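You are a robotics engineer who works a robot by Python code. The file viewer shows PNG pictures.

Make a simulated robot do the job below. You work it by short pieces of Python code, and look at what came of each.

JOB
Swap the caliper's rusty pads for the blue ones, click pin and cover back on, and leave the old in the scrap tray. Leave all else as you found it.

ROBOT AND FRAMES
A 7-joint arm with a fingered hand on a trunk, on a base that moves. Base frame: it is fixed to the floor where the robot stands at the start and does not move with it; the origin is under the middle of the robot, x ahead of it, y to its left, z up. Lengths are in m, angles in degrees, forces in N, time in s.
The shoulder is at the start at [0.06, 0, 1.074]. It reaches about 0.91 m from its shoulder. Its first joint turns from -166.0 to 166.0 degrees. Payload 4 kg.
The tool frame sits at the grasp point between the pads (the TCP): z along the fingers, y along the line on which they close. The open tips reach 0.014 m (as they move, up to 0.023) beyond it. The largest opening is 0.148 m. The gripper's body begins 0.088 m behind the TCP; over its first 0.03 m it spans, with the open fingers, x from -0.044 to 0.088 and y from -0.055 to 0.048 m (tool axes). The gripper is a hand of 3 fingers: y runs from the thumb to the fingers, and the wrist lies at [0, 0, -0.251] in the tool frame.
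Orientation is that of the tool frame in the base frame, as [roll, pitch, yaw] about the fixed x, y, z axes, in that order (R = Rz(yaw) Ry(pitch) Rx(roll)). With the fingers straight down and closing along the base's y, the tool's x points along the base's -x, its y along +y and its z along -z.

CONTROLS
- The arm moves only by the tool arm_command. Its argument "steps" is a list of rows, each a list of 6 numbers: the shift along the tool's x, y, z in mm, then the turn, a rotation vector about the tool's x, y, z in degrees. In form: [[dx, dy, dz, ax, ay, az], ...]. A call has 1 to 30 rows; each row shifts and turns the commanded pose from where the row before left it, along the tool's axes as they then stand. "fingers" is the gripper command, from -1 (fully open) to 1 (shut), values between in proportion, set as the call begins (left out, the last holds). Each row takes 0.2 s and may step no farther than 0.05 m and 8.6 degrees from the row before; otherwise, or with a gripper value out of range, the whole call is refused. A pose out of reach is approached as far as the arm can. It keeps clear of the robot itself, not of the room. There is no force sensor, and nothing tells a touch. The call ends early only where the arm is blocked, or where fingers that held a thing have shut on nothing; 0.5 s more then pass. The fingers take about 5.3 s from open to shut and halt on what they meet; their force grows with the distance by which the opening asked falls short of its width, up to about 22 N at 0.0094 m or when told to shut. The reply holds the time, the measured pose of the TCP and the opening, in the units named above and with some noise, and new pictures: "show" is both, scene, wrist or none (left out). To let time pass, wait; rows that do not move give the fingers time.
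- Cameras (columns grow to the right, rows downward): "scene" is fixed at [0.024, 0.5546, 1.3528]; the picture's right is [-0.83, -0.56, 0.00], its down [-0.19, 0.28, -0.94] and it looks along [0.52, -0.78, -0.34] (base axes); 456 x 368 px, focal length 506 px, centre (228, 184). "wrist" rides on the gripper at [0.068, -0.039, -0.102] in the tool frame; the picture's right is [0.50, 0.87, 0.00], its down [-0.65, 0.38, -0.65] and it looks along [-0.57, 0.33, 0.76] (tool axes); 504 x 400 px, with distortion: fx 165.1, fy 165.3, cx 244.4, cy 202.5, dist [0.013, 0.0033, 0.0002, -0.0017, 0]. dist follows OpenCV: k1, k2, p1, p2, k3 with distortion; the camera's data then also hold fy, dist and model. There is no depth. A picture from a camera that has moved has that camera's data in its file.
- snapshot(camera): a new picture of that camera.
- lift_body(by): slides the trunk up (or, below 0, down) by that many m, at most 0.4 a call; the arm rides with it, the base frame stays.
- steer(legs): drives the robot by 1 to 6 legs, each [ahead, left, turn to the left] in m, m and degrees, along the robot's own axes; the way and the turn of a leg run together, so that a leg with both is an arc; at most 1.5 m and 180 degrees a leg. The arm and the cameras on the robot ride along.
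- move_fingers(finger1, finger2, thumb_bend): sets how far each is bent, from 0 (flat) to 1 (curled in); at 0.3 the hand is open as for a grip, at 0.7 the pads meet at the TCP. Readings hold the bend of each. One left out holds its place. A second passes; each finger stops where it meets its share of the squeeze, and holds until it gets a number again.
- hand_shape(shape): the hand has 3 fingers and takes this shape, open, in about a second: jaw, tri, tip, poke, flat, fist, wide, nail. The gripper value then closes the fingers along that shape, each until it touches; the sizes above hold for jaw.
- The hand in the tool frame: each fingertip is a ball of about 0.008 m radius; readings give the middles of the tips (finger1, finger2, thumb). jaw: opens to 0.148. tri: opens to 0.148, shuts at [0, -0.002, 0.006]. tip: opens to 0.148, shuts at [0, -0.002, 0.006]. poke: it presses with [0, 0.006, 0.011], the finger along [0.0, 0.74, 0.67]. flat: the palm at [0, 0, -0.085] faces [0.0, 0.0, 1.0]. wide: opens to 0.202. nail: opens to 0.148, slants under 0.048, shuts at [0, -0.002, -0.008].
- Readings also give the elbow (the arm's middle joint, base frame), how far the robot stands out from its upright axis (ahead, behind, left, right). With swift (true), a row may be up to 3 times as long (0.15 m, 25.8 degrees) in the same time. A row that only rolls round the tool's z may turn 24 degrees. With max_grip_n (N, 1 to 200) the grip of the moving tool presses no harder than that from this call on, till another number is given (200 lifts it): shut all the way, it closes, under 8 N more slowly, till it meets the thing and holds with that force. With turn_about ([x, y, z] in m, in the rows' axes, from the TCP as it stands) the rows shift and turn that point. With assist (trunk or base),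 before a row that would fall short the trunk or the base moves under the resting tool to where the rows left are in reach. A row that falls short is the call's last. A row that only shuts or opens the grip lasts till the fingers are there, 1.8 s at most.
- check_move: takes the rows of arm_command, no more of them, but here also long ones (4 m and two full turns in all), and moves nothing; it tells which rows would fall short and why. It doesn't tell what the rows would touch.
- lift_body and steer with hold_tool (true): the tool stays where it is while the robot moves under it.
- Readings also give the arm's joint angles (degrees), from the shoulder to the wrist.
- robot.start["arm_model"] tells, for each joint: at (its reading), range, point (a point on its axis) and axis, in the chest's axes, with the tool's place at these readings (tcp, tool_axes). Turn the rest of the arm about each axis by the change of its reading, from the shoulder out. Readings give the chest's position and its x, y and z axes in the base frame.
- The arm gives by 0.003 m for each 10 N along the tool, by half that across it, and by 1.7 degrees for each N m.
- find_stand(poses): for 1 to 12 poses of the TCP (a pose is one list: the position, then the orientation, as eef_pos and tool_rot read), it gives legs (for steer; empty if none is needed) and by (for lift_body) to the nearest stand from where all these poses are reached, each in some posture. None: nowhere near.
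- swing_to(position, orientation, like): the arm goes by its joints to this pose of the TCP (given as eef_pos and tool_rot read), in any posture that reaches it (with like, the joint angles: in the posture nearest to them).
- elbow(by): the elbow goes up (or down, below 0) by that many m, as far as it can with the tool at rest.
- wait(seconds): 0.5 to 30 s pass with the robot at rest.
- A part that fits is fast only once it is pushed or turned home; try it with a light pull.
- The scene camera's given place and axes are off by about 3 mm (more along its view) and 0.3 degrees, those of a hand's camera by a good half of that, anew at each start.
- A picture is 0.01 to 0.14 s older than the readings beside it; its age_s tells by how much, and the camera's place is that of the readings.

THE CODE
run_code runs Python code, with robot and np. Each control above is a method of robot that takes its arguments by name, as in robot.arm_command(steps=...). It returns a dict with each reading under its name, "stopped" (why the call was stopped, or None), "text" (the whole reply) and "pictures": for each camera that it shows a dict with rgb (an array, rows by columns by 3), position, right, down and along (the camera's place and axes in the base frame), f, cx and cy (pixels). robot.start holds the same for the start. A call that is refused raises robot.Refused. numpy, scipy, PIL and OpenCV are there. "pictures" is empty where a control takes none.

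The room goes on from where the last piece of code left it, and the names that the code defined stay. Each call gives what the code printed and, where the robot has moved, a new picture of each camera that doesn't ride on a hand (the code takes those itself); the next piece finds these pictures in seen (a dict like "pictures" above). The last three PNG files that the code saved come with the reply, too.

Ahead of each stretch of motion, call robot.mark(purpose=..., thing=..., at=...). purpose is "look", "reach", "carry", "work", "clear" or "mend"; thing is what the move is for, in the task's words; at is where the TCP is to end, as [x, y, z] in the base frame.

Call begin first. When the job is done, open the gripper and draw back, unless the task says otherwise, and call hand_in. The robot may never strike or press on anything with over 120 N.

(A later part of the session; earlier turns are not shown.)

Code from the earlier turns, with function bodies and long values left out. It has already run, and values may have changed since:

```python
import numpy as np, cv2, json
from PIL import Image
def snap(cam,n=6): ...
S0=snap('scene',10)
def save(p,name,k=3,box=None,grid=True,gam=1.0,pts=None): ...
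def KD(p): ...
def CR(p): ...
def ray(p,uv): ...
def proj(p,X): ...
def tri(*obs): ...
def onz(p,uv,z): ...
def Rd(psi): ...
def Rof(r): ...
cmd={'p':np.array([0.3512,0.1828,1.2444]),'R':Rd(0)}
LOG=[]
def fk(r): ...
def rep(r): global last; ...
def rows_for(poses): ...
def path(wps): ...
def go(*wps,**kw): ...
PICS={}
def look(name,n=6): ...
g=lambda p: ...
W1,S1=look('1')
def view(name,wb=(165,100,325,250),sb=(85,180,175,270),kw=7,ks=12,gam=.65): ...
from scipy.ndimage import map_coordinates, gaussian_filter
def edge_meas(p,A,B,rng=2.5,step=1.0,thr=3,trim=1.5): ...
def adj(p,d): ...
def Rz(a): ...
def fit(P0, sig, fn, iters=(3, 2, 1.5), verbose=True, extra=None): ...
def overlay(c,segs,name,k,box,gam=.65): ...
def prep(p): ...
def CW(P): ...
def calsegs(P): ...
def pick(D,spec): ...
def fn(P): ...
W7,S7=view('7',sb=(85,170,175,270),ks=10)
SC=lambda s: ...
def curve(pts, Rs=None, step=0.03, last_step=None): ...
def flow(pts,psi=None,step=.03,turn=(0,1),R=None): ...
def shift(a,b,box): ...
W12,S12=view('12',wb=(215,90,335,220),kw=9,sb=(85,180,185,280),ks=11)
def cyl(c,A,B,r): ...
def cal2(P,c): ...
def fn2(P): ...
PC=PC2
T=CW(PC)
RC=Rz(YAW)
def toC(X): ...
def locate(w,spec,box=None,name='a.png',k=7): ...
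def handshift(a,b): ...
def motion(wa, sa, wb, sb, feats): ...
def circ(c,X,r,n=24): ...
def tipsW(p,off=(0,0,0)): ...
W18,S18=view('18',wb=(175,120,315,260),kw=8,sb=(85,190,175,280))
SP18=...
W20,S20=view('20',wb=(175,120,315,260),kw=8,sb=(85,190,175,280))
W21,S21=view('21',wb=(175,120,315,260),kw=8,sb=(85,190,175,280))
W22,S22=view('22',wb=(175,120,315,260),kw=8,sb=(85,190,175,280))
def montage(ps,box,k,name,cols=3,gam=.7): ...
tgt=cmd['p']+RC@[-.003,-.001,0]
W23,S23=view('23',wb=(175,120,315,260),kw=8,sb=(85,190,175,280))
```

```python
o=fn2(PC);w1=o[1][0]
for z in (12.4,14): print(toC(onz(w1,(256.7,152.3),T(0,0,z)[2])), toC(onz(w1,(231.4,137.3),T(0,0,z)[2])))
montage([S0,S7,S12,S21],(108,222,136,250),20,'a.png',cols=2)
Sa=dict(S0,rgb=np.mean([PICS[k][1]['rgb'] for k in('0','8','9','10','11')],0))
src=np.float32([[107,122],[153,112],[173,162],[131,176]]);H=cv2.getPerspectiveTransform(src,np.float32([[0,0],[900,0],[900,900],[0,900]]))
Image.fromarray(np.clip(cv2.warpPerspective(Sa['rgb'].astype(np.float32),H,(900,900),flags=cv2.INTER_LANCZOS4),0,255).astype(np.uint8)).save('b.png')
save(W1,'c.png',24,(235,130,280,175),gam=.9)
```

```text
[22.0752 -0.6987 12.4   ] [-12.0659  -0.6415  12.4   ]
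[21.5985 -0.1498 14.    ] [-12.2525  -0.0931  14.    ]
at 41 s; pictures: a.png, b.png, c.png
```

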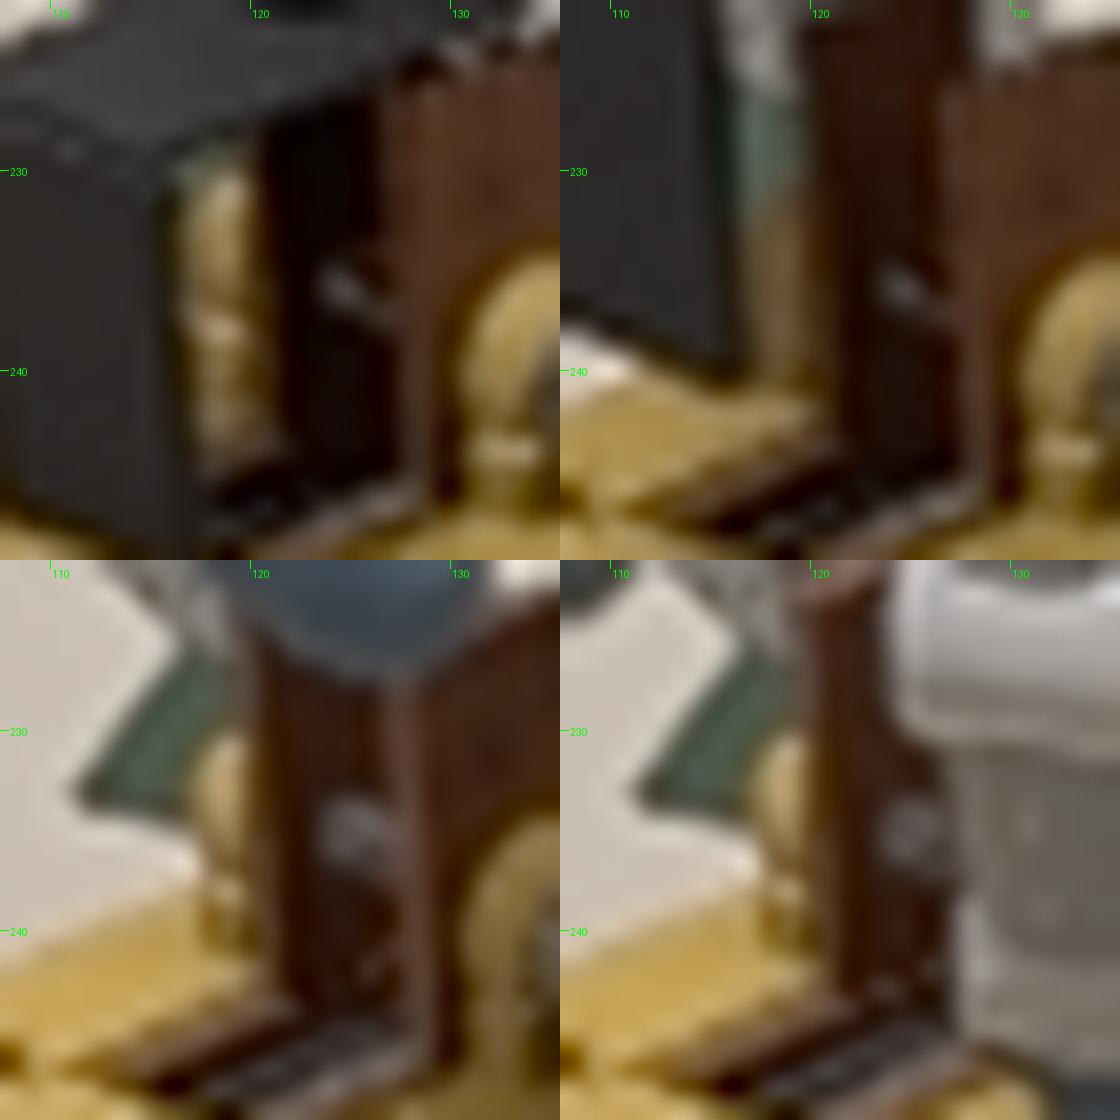

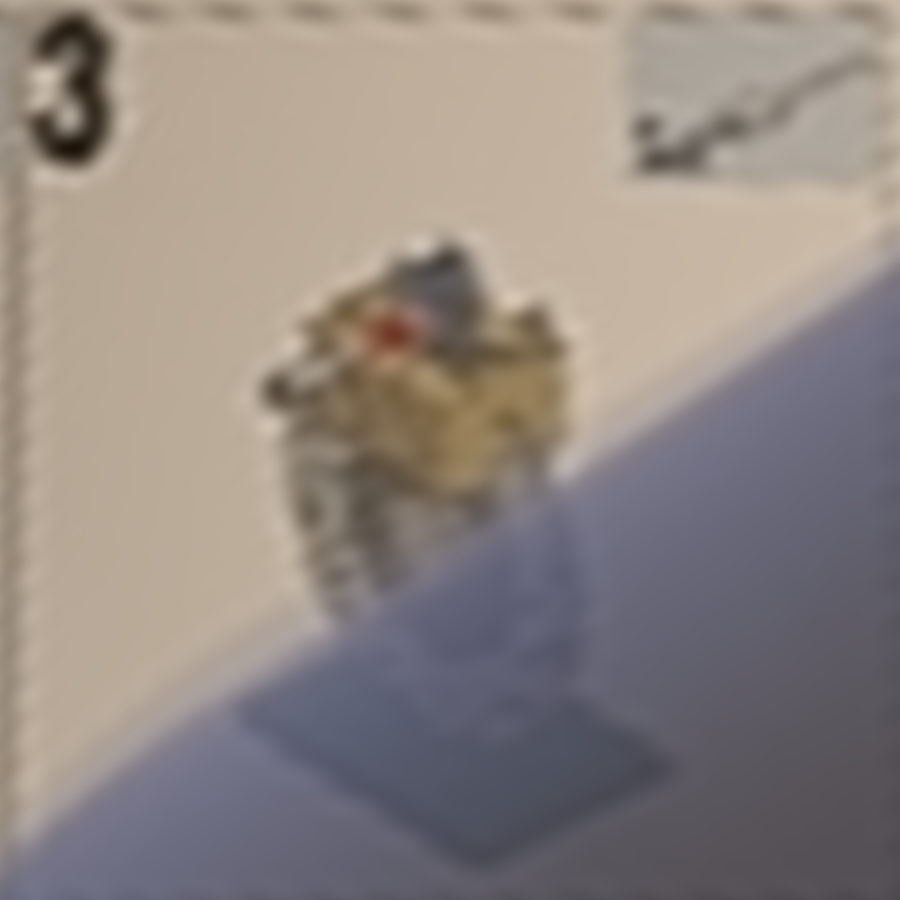

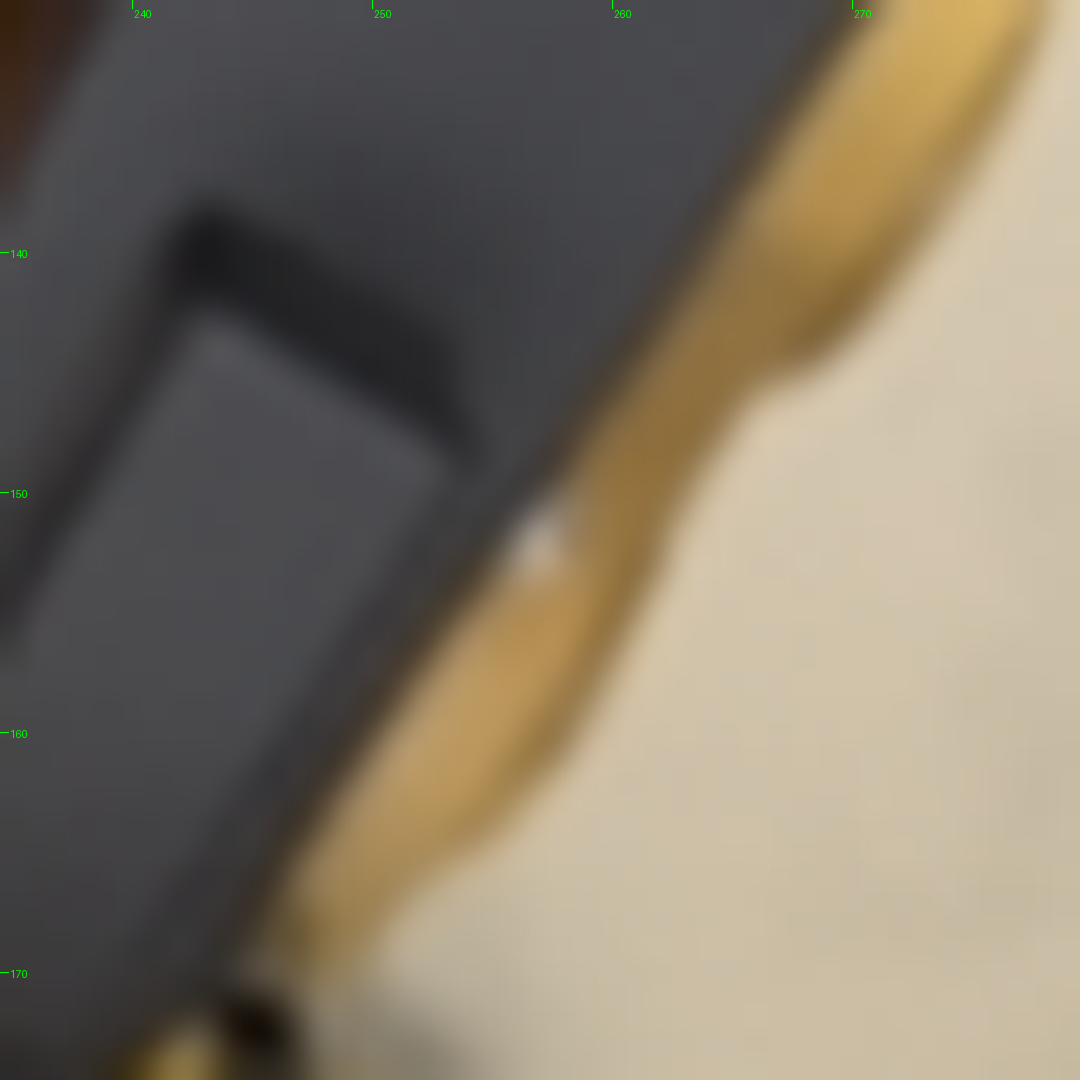

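```python
tgt=T(-26,-0.8,20.5)
robot.mark(purpose='mend',thing='pin',at=list(map(float,tgt)))
rep(robot.move_fingers(finger1=0.58,finger2=0.35,thumb_bend=0.62))
go((tgt,None,.005))
W24,S24=view('24',wb=(175,120,315,260),kw=8,sb=(85,190,175,280))
c24=locate(W24,SP18)
def tipov(s,name='b.png',off=(0,0,0),box=(90,205,175,270),k=14):
    c=SC(s);sg=pick(cal2(PC,c),'p1 p2 bN bL')+[(T(-48,0,12.4),T(45,0,12.4))]
    for X in tipsW(s,off): sg+=circ(c,X,.008)
    overlay(c,sg,name,k,box)
tipov(S24)
montage([S12,S18,S22,S23,S24],(132,232,160,256),16,'c.png')
```

```text
t 42.1 stop None pos [0.5246, 0.03, 1.0091] rot [-180.0, 0.0, 144.6] err mm [ 0.3 -0.5  1.1] fk [ 0.9 -0.2  1.4] gap 0.0333 bend [0.57, 0.35, 0.62]
   tips [[26.9, 16.2, 6.3], [-62.8, 35.9, 6.2], [-0.1, -22.9, 5.4]] q [-16.9, 22.9, -17.1, 94.5, 7.3, 63.7, -56.9] chest [0.0001, 0.0004, 1.0743]
t 43.2 stop None pos [0.537, 0.0362, 1.0085] rot [-179.9, 0.0, 144.6] err mm [ 0.3 -0.4  0.2] fk [ 0.2 -0.5  0.4] gap 0.0334 bend [0.57, 0.35, 0.62]
   tips [[27.9, 17.6, 6.1], [-62.8, 35.9, 6.2], [-0.1, -22.9, 5.4]] q [-16.8, 25.0, -16.7, 91.4, 7.7, 64.9, -56.4] chest [0.0001, 0.0004, 1.0743]
   extra {"joints allow a turn about the tool's z of": [270.0, -130.0]}
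cam in cmd tool [  66.3  -40.  -102.2]
c0=2.05(0.21) c1=1.28(0.18) c2=-0.96(0.19) c3=0.02(0.05) c4=0.24(0.06) c5=-0.09(0.08)
rms px [0.2]
tcp in caliper [-23.65  -1.47  18.9 ] cmd [-26.   -0.8  20.5] rot err [ 0.03  0.29 -0.29]
at 43 s; pictures: scene, a.png, b.png, c.png
```

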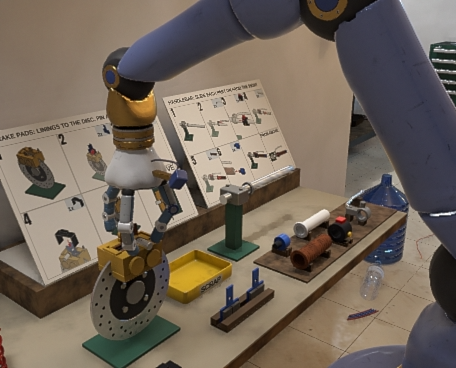

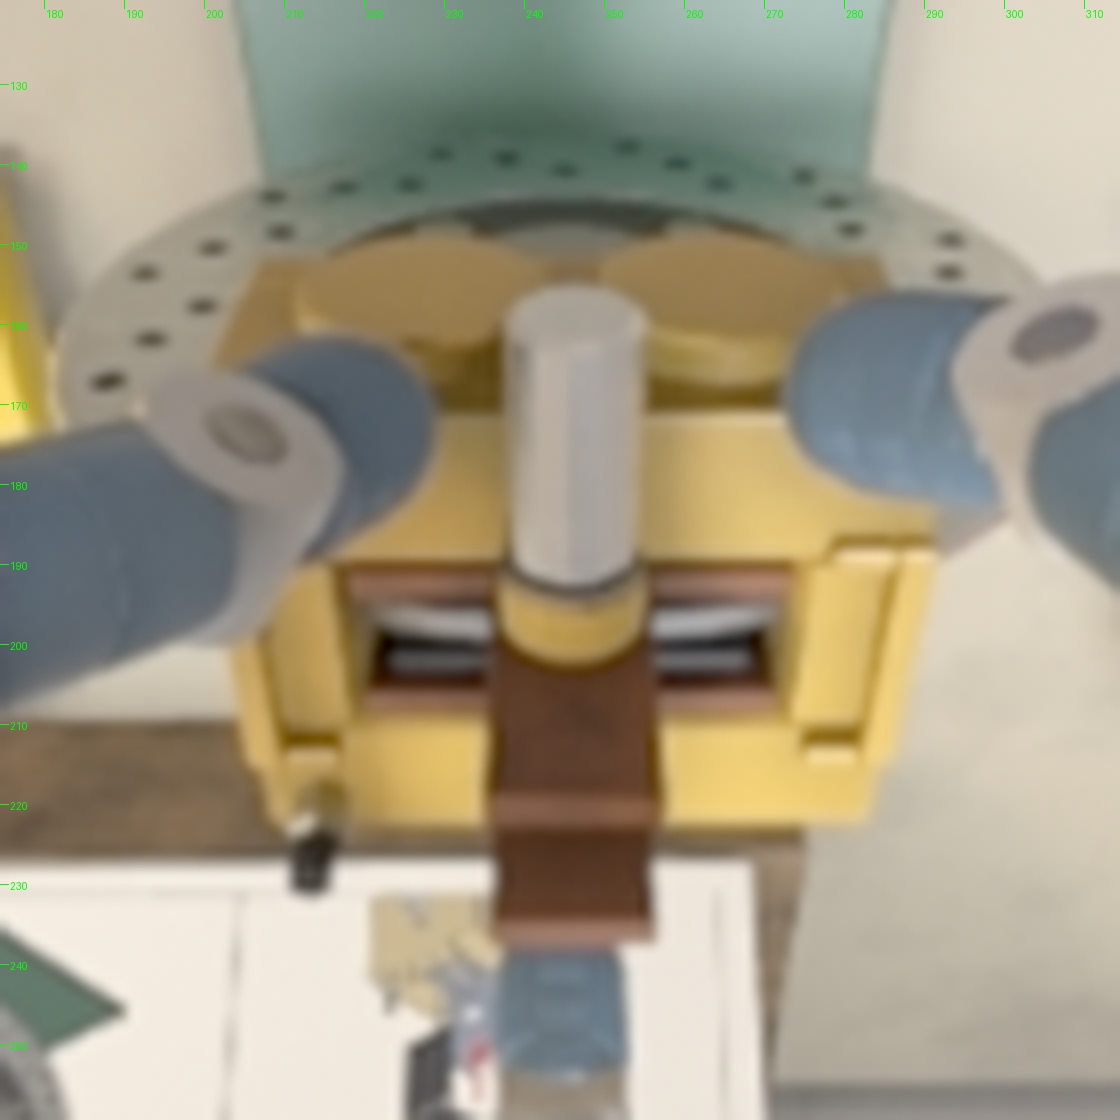

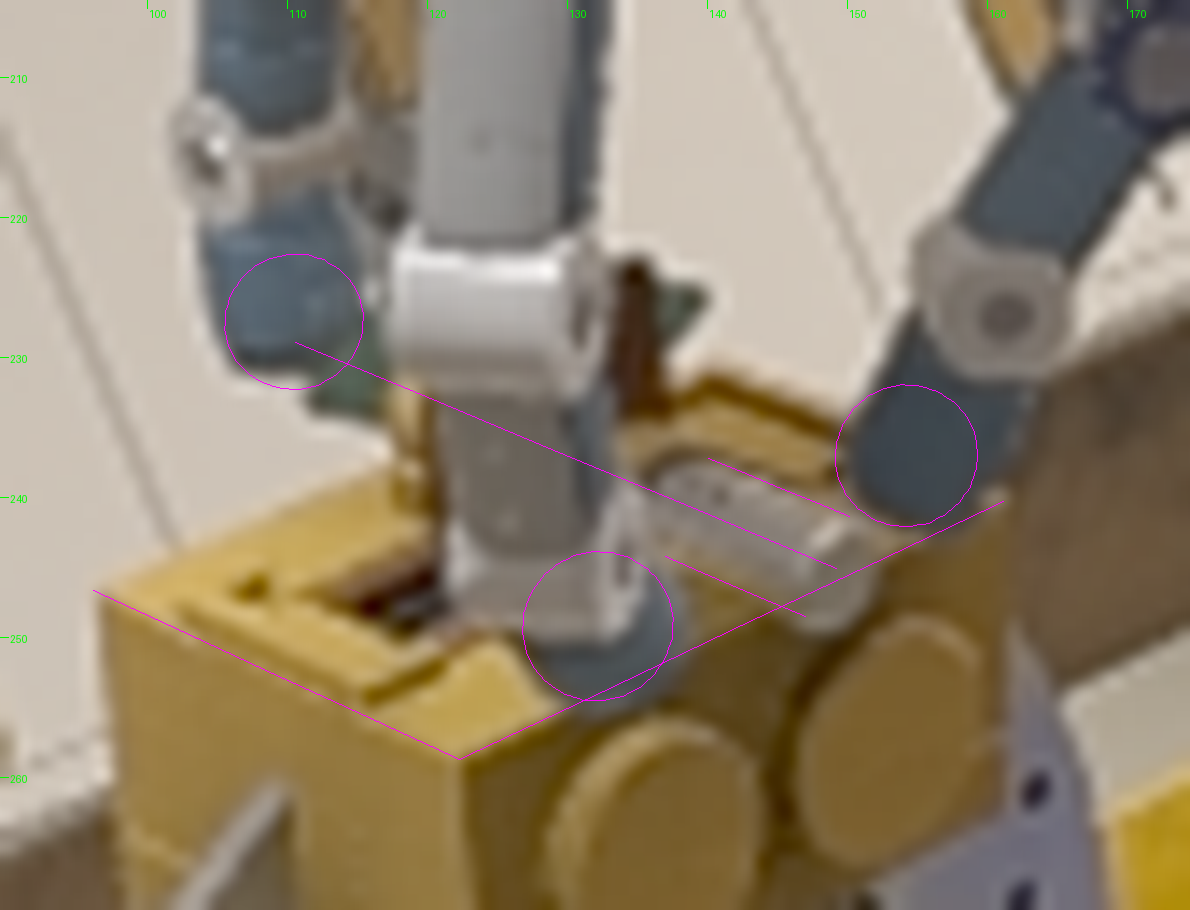

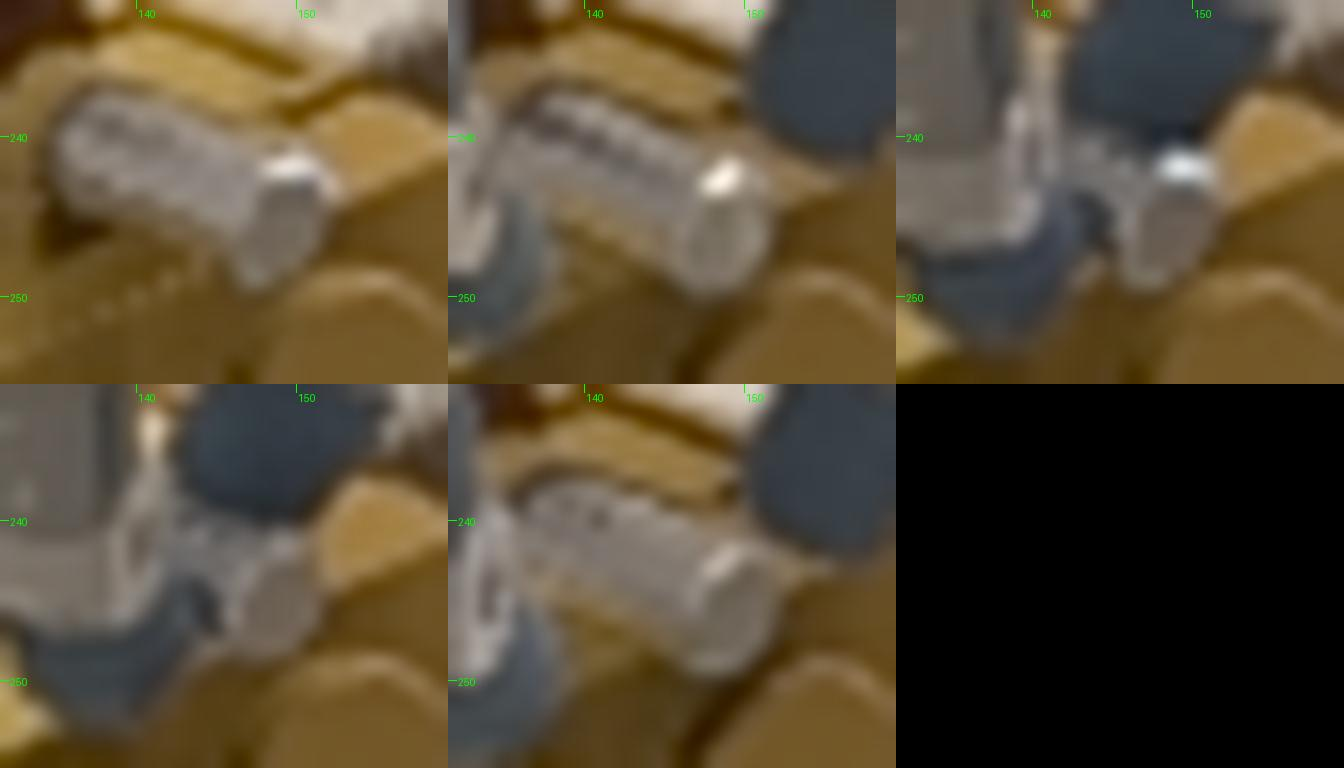

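```python
robot.mark(purpose='work',thing='pin',at=list(map(float,cmd['p'])))
rep(robot.move_fingers(finger2=0.50))
W25,S25=view('25',wb=(175,120,315,260),kw=8,sb=(85,190,175,280))
motion(W24,S24,W25,S25,[((200,205,235,235),T(25,-30,5))])
tipov(S25)
montage([W18,W24,W25],(225,150,265,210),12,'c.png')
```

```text
t 44.3 stop None pos [0.5393, 0.0352, 1.0093] rot [180.0, 0.0, 144.6] err mm [ 2.6 -1.4  1. ] fk [ 2.5 -0.4  1.4] gap 0.0334 bend [0.57, 0.45, 0.62]
   tips [[27.9, 17.6, 6.1], [-46.2, 25.8, 8.0], [-0.1, -22.9, 5.4]] q [-16.7, 25.0, -16.7, 91.2, 7.7, 64.8, -56.4] chest [0.0007, 0.0013, 1.0745]
cam in cmd tool [  65.6  -39.3 -102.4]
scene shift (array([-0.4865, -0.3225]), 0.99) commanded [0. 0.]
(array([ 0.2341, -1.0718], dtype=float32), 0.988)
moved [ 1.52 -0.39  0.11] cmd [0. 0. 0.]
at 44 s; pictures: scene, a.png, b.png, c.png
```

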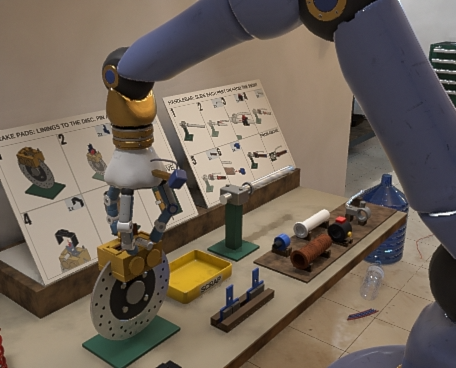

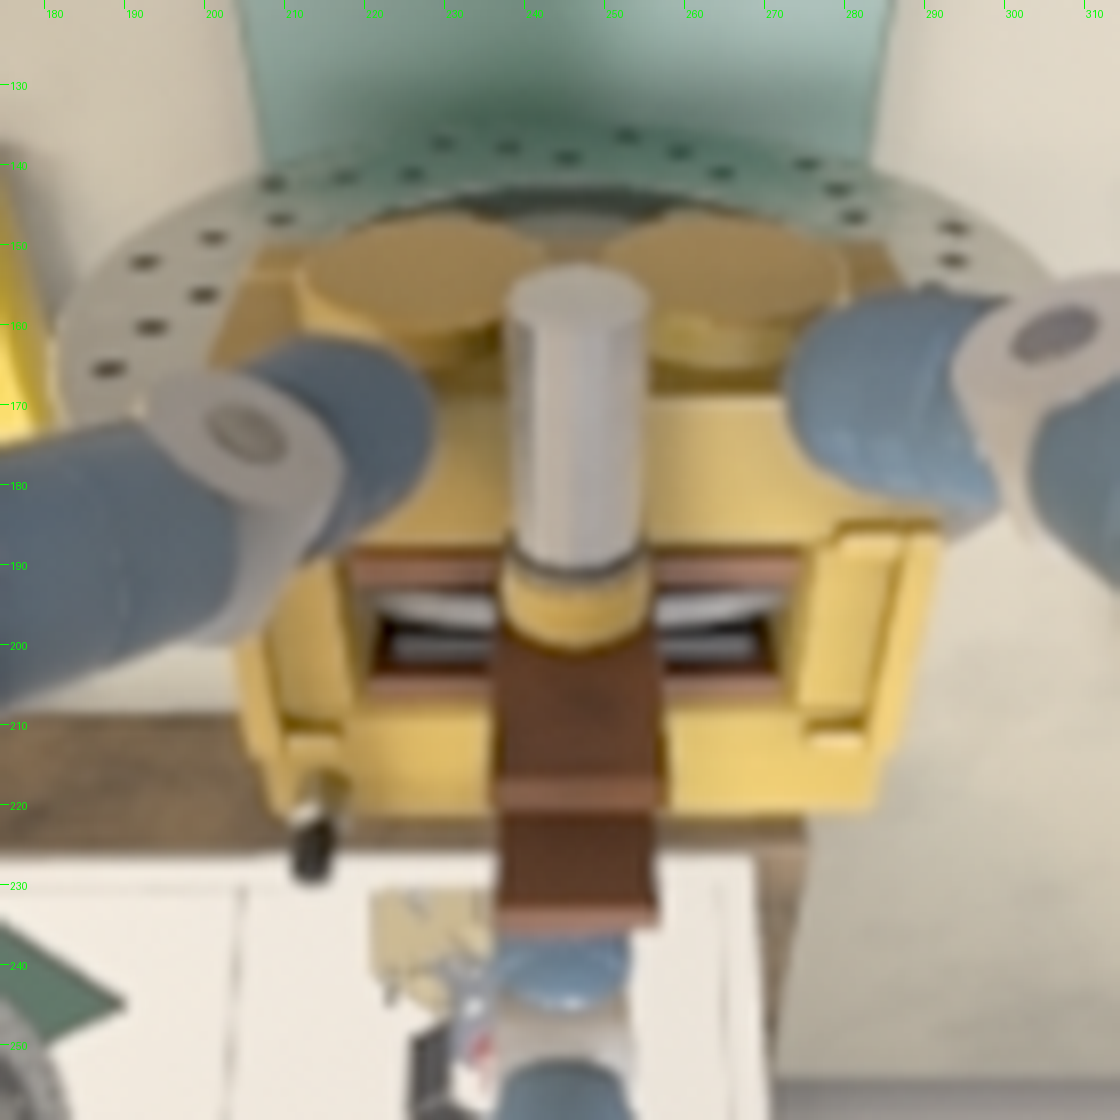

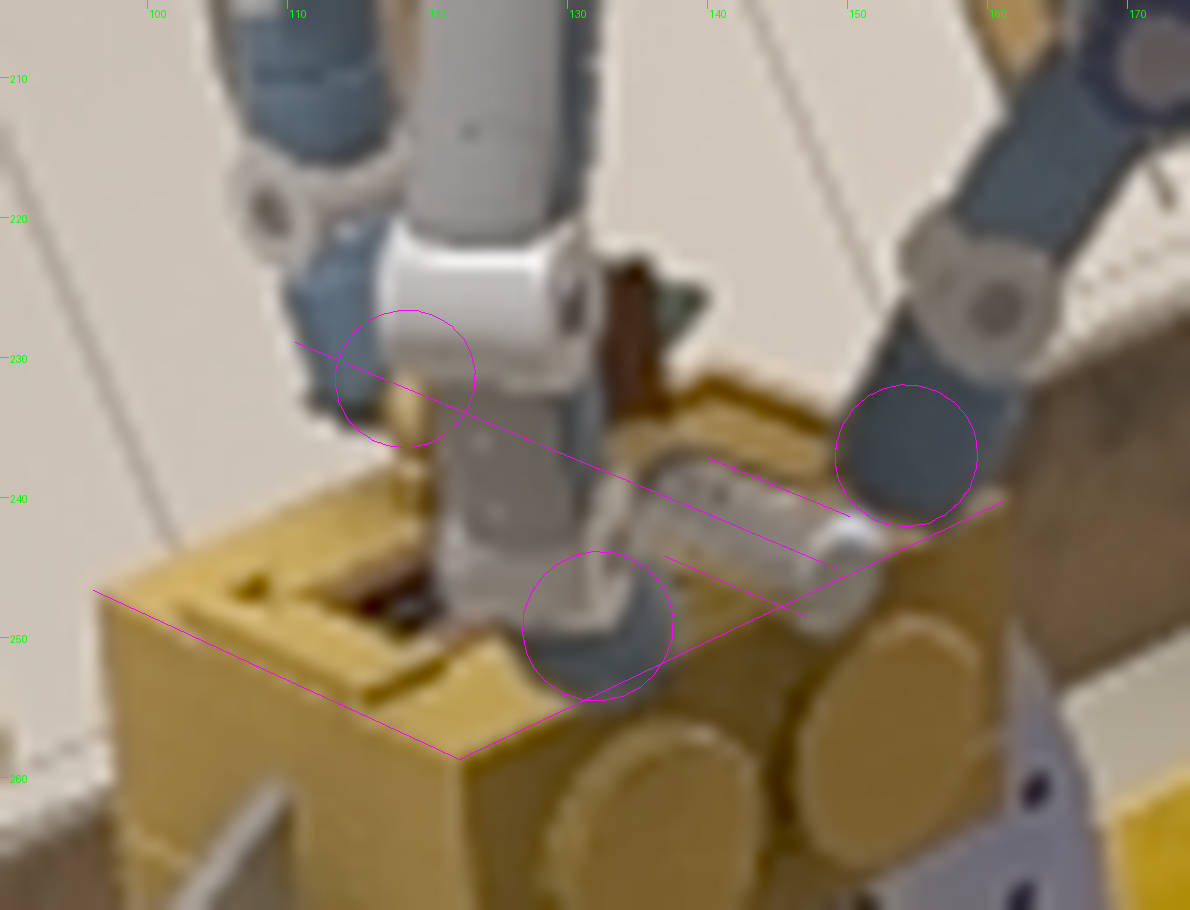

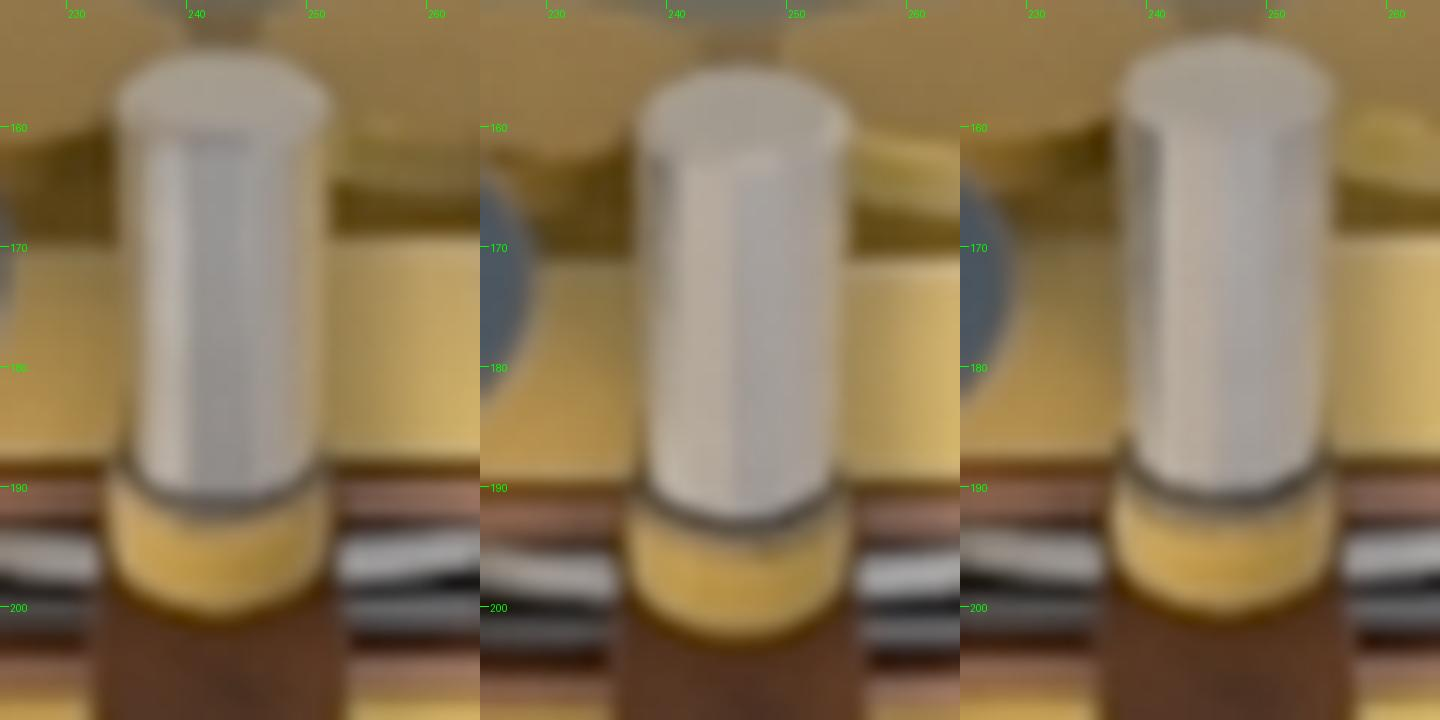

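```python
rep(robot.move_fingers(finger1=0.69,thumb_bend=0.675))
W26,S26=look('26',4)
d=motion(W25,S25,W26,S26,[((200,215,235,235),T(25,-30,5))])
tgt=cmd['p']+RC@[-.004,0,0]
robot.mark(purpose='work',thing='pin',at=list(map(float,tgt)))
go((tgt,None,.0014))
W27,S27=view('27',wb=(175,120,315,260),kw=8,sb=(85,190,175,280))
motion(W26,S26,W27,S27,[((200,215,235,235),T(25,-30,5))])
montage([W25,W26,W27],(225,150,265,210),12,'c.png')
```

```text
t 45.6 stop None pos [0.5368, 0.0361, 1.0081] rot [180.0, 0.0, 144.6] err mm [ 0.1 -0.5 -0.2] fk [2.2 0.5 1.4] gap 0.0092 bend [0.66, 0.45, 0.66]
   tips [[10.6, 6.8, 7.7], [-46.2, 25.8, 8.0], [-0.4, -14.4, 5.3]] q [-16.7, 25.0, -16.7, 91.2, 7.8, 64.8, -56.4] chest [0.0004, 0.0016, 1.0745]
scene shift (array([-0.2696,  0.092 ]), 0.993) commanded [0. 0.]
(array([-0.6618,  0.0456], dtype=float32), 0.997)
moved [-0.18  0.71  0.09] cmd [0. 0. 0.]
t 46.4 stop None pos [0.5376, 0.0362, 1.0101] rot [179.8, 0.2, 144.7] err mm [ 4.9 -0.8  1.8] fk [4.3 0.2 1.7] gap 0.0075 bend [0.68, 0.45, 0.68]
   tips [[9.0, 8.0, 5.2], [-47.4, 27.1, 6.9], [0.0, -12.9, 6.5]] q [-16.9, 24.5, -16.7, 91.9, 7.6, 64.4, -56.3] chest [0.0007, 0.0014, 1.0745]
   extra {"joints allow a turn about the tool's z of": [270.0, -130.0]}
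cam in cmd tool [  63.9  -37.7 -104.1]
scene shift (array([ 0.8188, -0.2659]), 0.985) commanded [1.81 0.51]
(array([ 0.3199, -0.225 ], dtype=float32), 0.995)
moved [-0.91 -0.26  0.84] cmd [-4. -0.  0.]
at 46 s; pictures: scene, a.png, b.png, c.png
```

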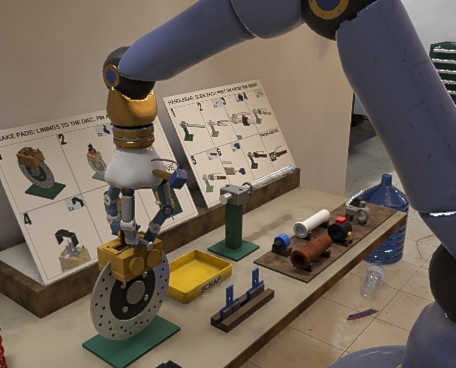

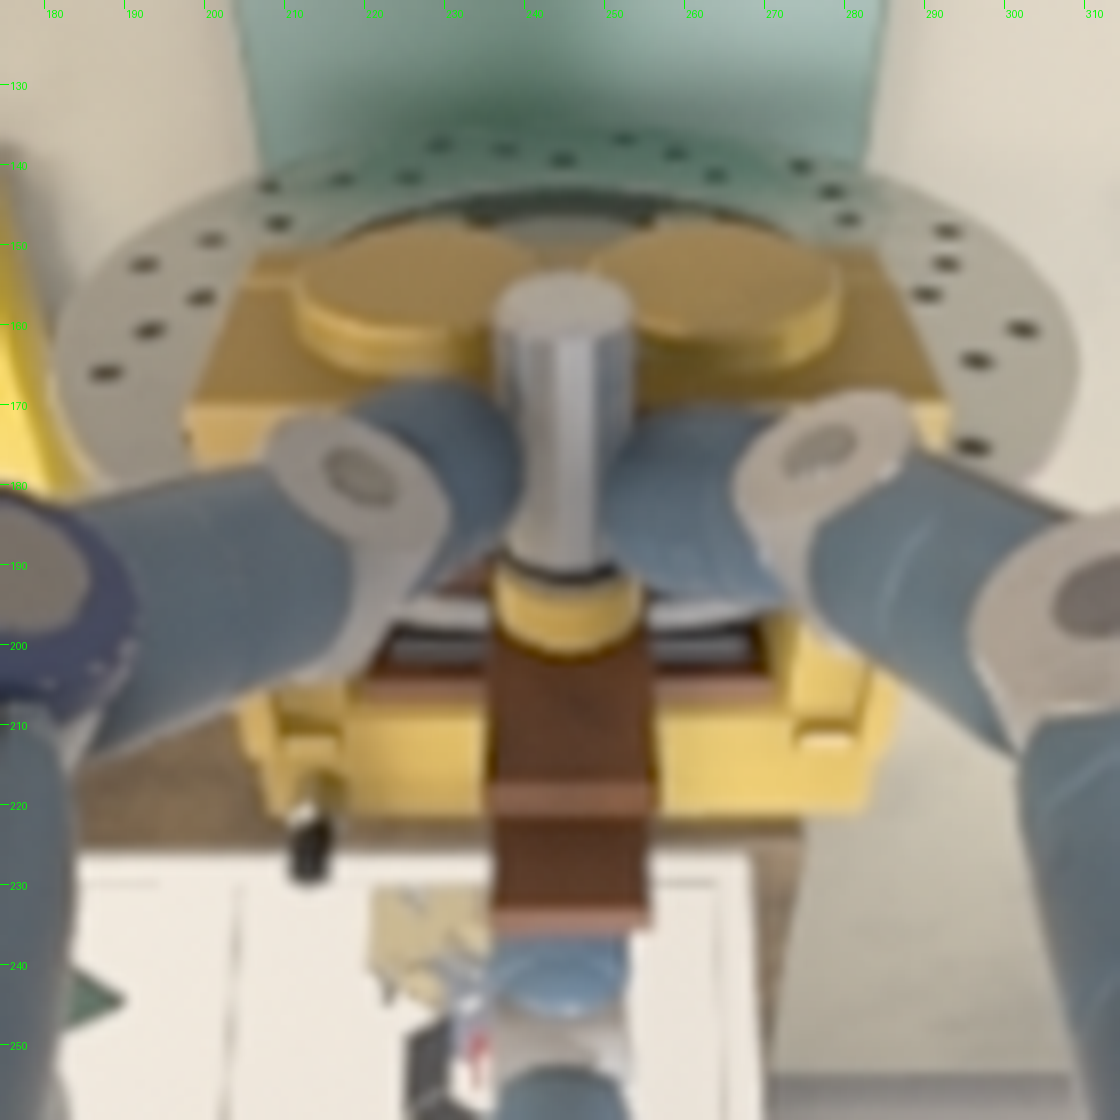

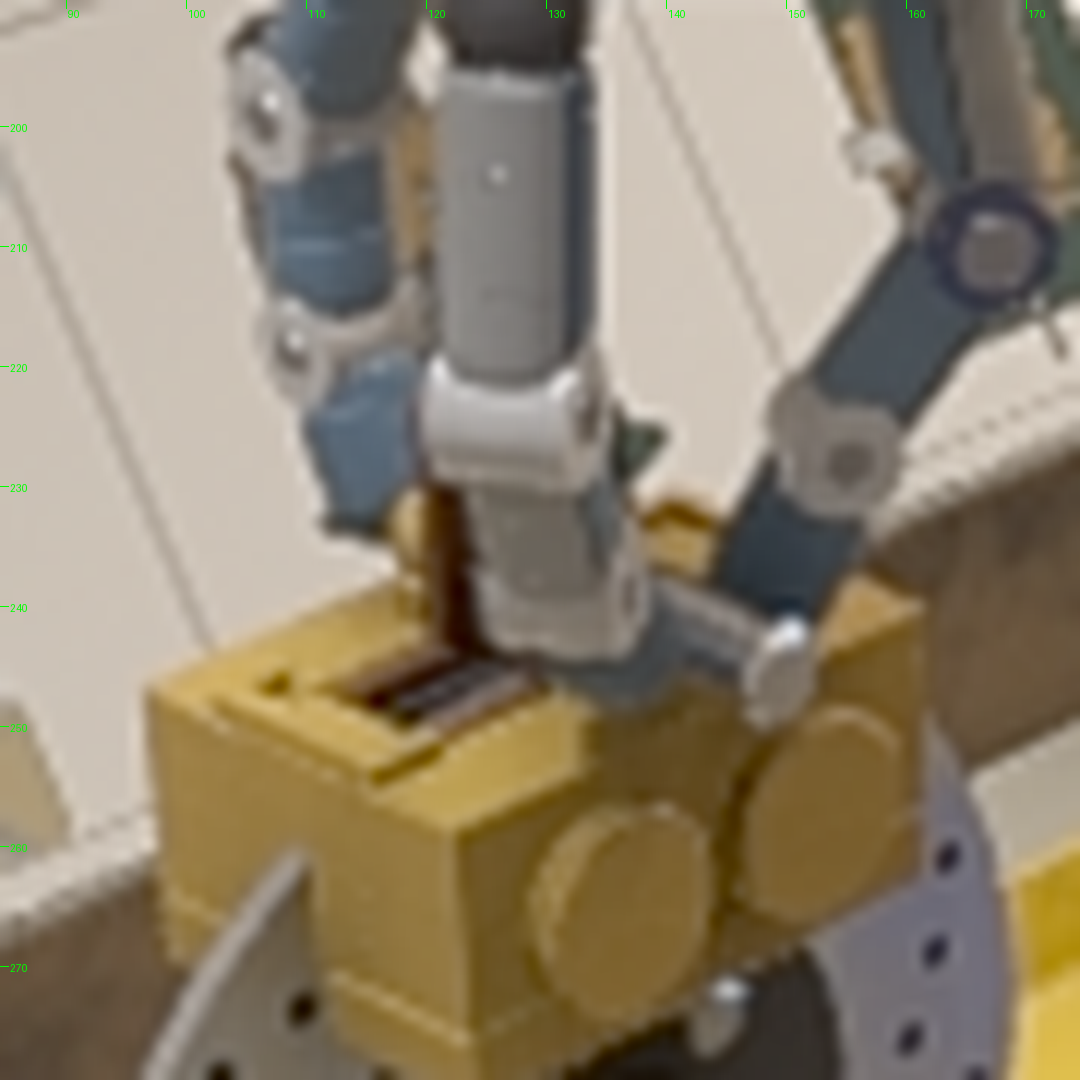

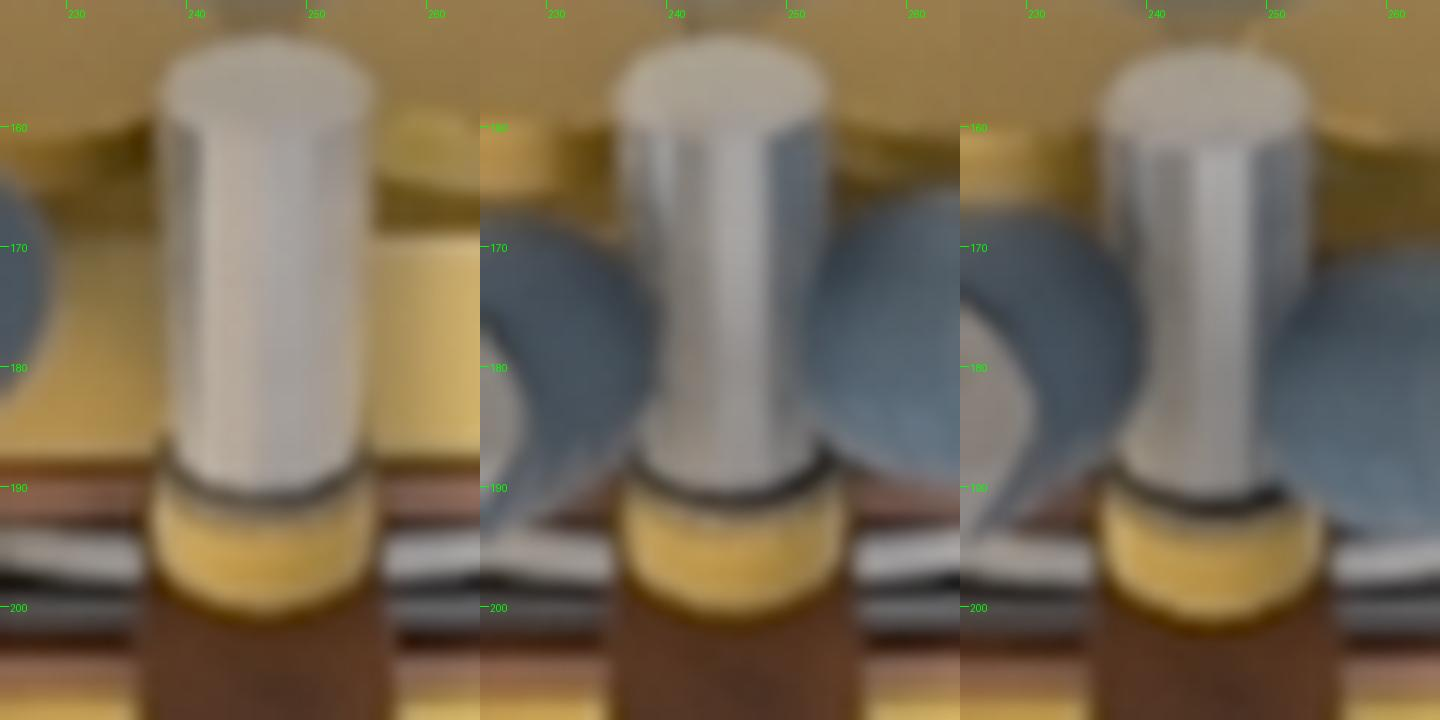

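```python
def prof(w,x0,x1,y0,y1):
    a=w['rgb'][:,x0:x1+1].mean(1);ys=np.arange(y0,y1,.05)
    G=np.sqrt(sum(map_coordinates(gaussian_filter(a[:,c],.6,order=1),[ys],order=3)**2 for c in range(3)));return ys[np.argmax(G)]
SPL='bF:0:.35 bF:.65:.85 bL:.7:1 bR:.8:1 wF:0:.25 wF:.75:1 gN gL:0:.3 gR:0:.3 bNL bNR'
for k in '18 19 20 21 22 23 24 25 26 27'.split():
    w=PICS[k][0];print(k,end=' ')
    import io,contextlib
    with contextlib.redirect_stdout(io.StringIO()): c=locate(w,SPL)
    e=proj(c,T(-48,0,6.4))[0];b=proj(c,T(-15.5,0,20))[0];t=proj(c,T(11,0,36))[0]
    ye=prof(w,int(e[0])-1,int(e[0])+2,e[1]-4,e[1]+3);yb=prof(w,int(b[0])-1,int(b[0])+2,b[1]-3,b[1]+3);yt=prof(w,int(t[0])-5,int(t[0])+5,t[1]-1.5,t[1]+2.5)
    ue=toC(onz(c,(e[0],ye),T(0,0,6.4)[2]))[0];ub=toC(onz(c,(b[0],yb),T(0,0,20)[2]))[0];ut=toC(onz(c,(t[0],yt),T(0,0,36)[2]))[0]
    print('tcp',toC(c['tcp']).round(1),'lag',(toC(c['tcp'])-toC(w['cmd']['p'])).round(1),'end %.2f boss %.2f diff %.2f tab %.2f'%(ue,ub,ue-ub,ut-ub))
montage([S18,S24,S25,S26,S27],(132,232,160,256),16,'c.png')
montage([S24,S25,S27],(100,210,128,245),16,'b.png')
```

```text
18 tcp [-23.8   1.1  20.9] lag [ 1.   0.1 -0.1] end -48.88 boss -15.14 diff -33.74 tab 25.66
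19 tcp [-23.2  -1.8  19.4] lag [ 1.6 -0.4 -0.3] end -48.42 boss -14.65 diff -33.77 tab 25.58
20 tcp [-25.2  -4.1  20.1] lag [-0.4 -2.7  0.4] end -48.27 boss -14.73 diff -33.54 tab 25.81
21 tcp [-30.2  -8.   19.3] lag [ 4.6 -4.  -0.4] end -48.51 boss -14.77 diff -33.74 tab 25.76
22 tcp [-31.1  -8.6  19.7] lag [ 3.7 -1.6 -0.5] end -48.34 boss -14.87 diff -33.47 tab 26.16
23 tcp [-32.4  -9.8  20.1] lag [ 5.4 -1.8 -0.1] end -48.48 boss -14.80 diff -33.68 tab 25.89
24 tcp [-24.2  -2.1  19.7] lag [ 1.8 -1.3 -0.8] end -48.81 boss -14.63 diff -34.18 tab 26.12
25 tcp [-23.1  -1.9  20.2] lag [ 2.9 -1.1 -0.3] end -49.40 boss -15.18 diff -34.22 tab 26.59
26 tcp [-23.2  -1.3  20.3] lag [ 2.8 -0.5 -0.2] end -49.47 boss -15.11 diff -34.36 tab 26.61
27 tcp [-24.6  -1.4  21.2] lag [ 5.4 -0.6  0.7] end -49.76 boss -15.09 diff -34.67 tab 26.13
at 46 s; pictures: c.png, b.png
```

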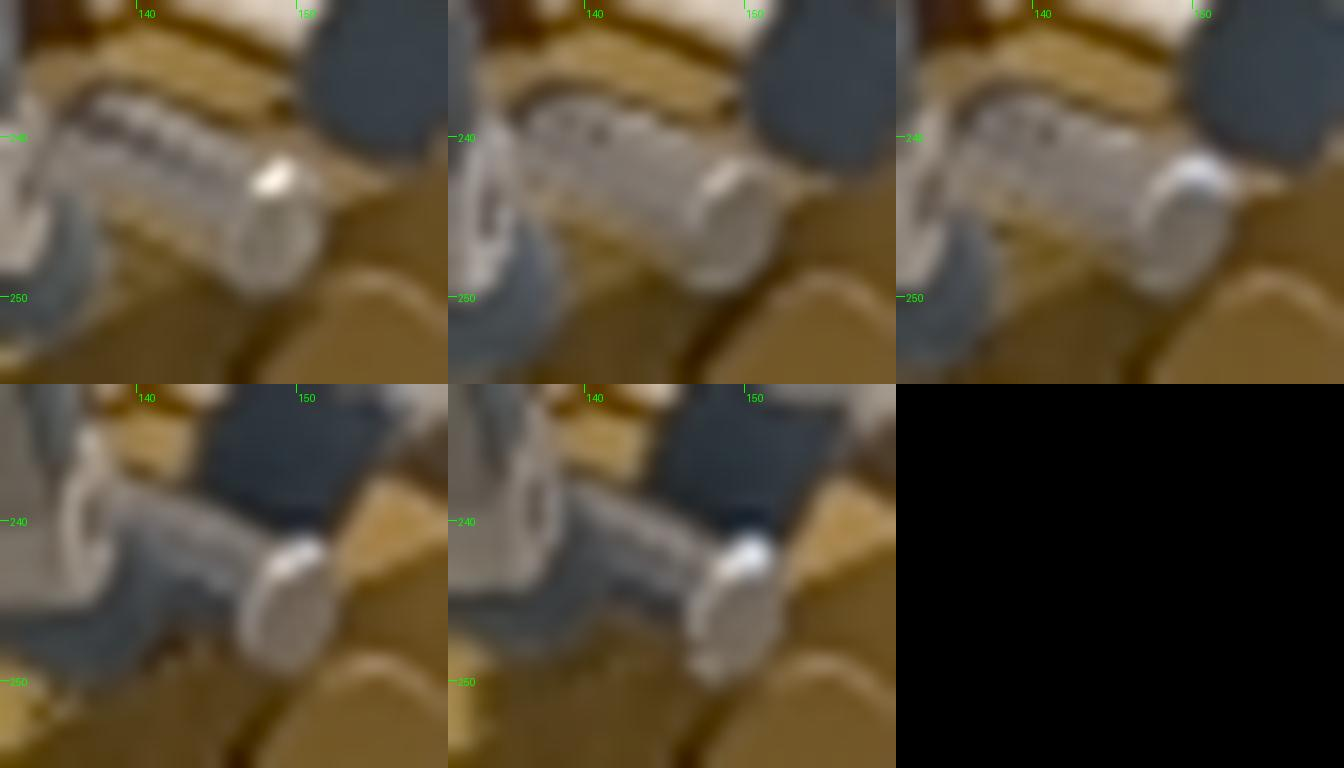

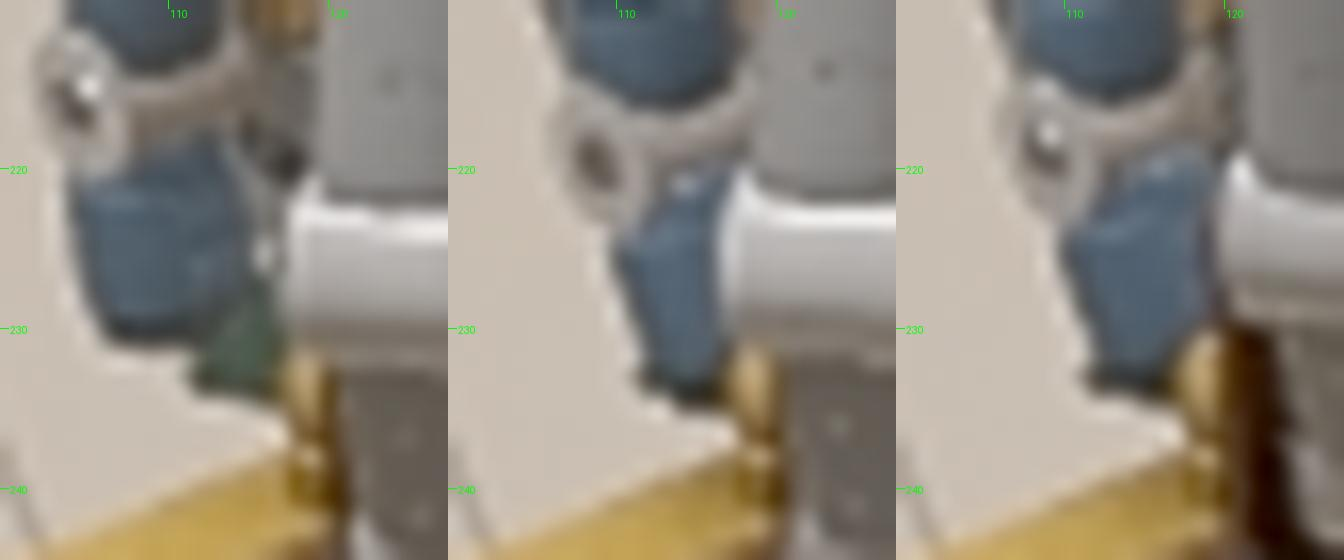

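```python
def pinstate(k):
    w=PICS[k][0]
    with contextlib.redirect_stdout(io.StringIO()): c=locate(w,SPL)
    print('tcp',toC(c['tcp']).round(1),'lag',(toC(c['tcp'])-toC(w['cmd']['p'])).round(1));return c
robot.mark(purpose='work',thing='pin',at=list(map(float,cmd['p'])))
rep(robot.move_fingers(finger2=0.2))
W28,S28=view('28',wb=(175,120,315,260),kw=8,sb=(85,190,175,280))
pinstate('28')
montage([W26,W27,W28],(225,150,265,210),12,'c.png')
```

```text
t 47.6 stop None pos [0.5342, 0.0356, 1.0112] rot [179.9, 0.1, 144.6] err mm [ 1.5 -1.4  2.9] fk [ 2.2 -1.5  2.3] gap 0.0055 bend [0.68, 0.31, 0.7]
   tips [[10.1, 5.0, 7.6], [-70.4, 41.0, 5.2], [0.3, -13.0, 8.1]] q [-17.0, 24.2, -16.7, 92.0, 7.5, 64.9, -56.2] chest [0.0011, -0.0008, 1.0727]
cam in cmd tool [  67.2  -38.8 -105.8]
tcp [-27.9  -0.9  23.6] lag [ 2.1 -0.1  3.1]
at 48 s; pictures: scene, a.png, b.png, c.png
```

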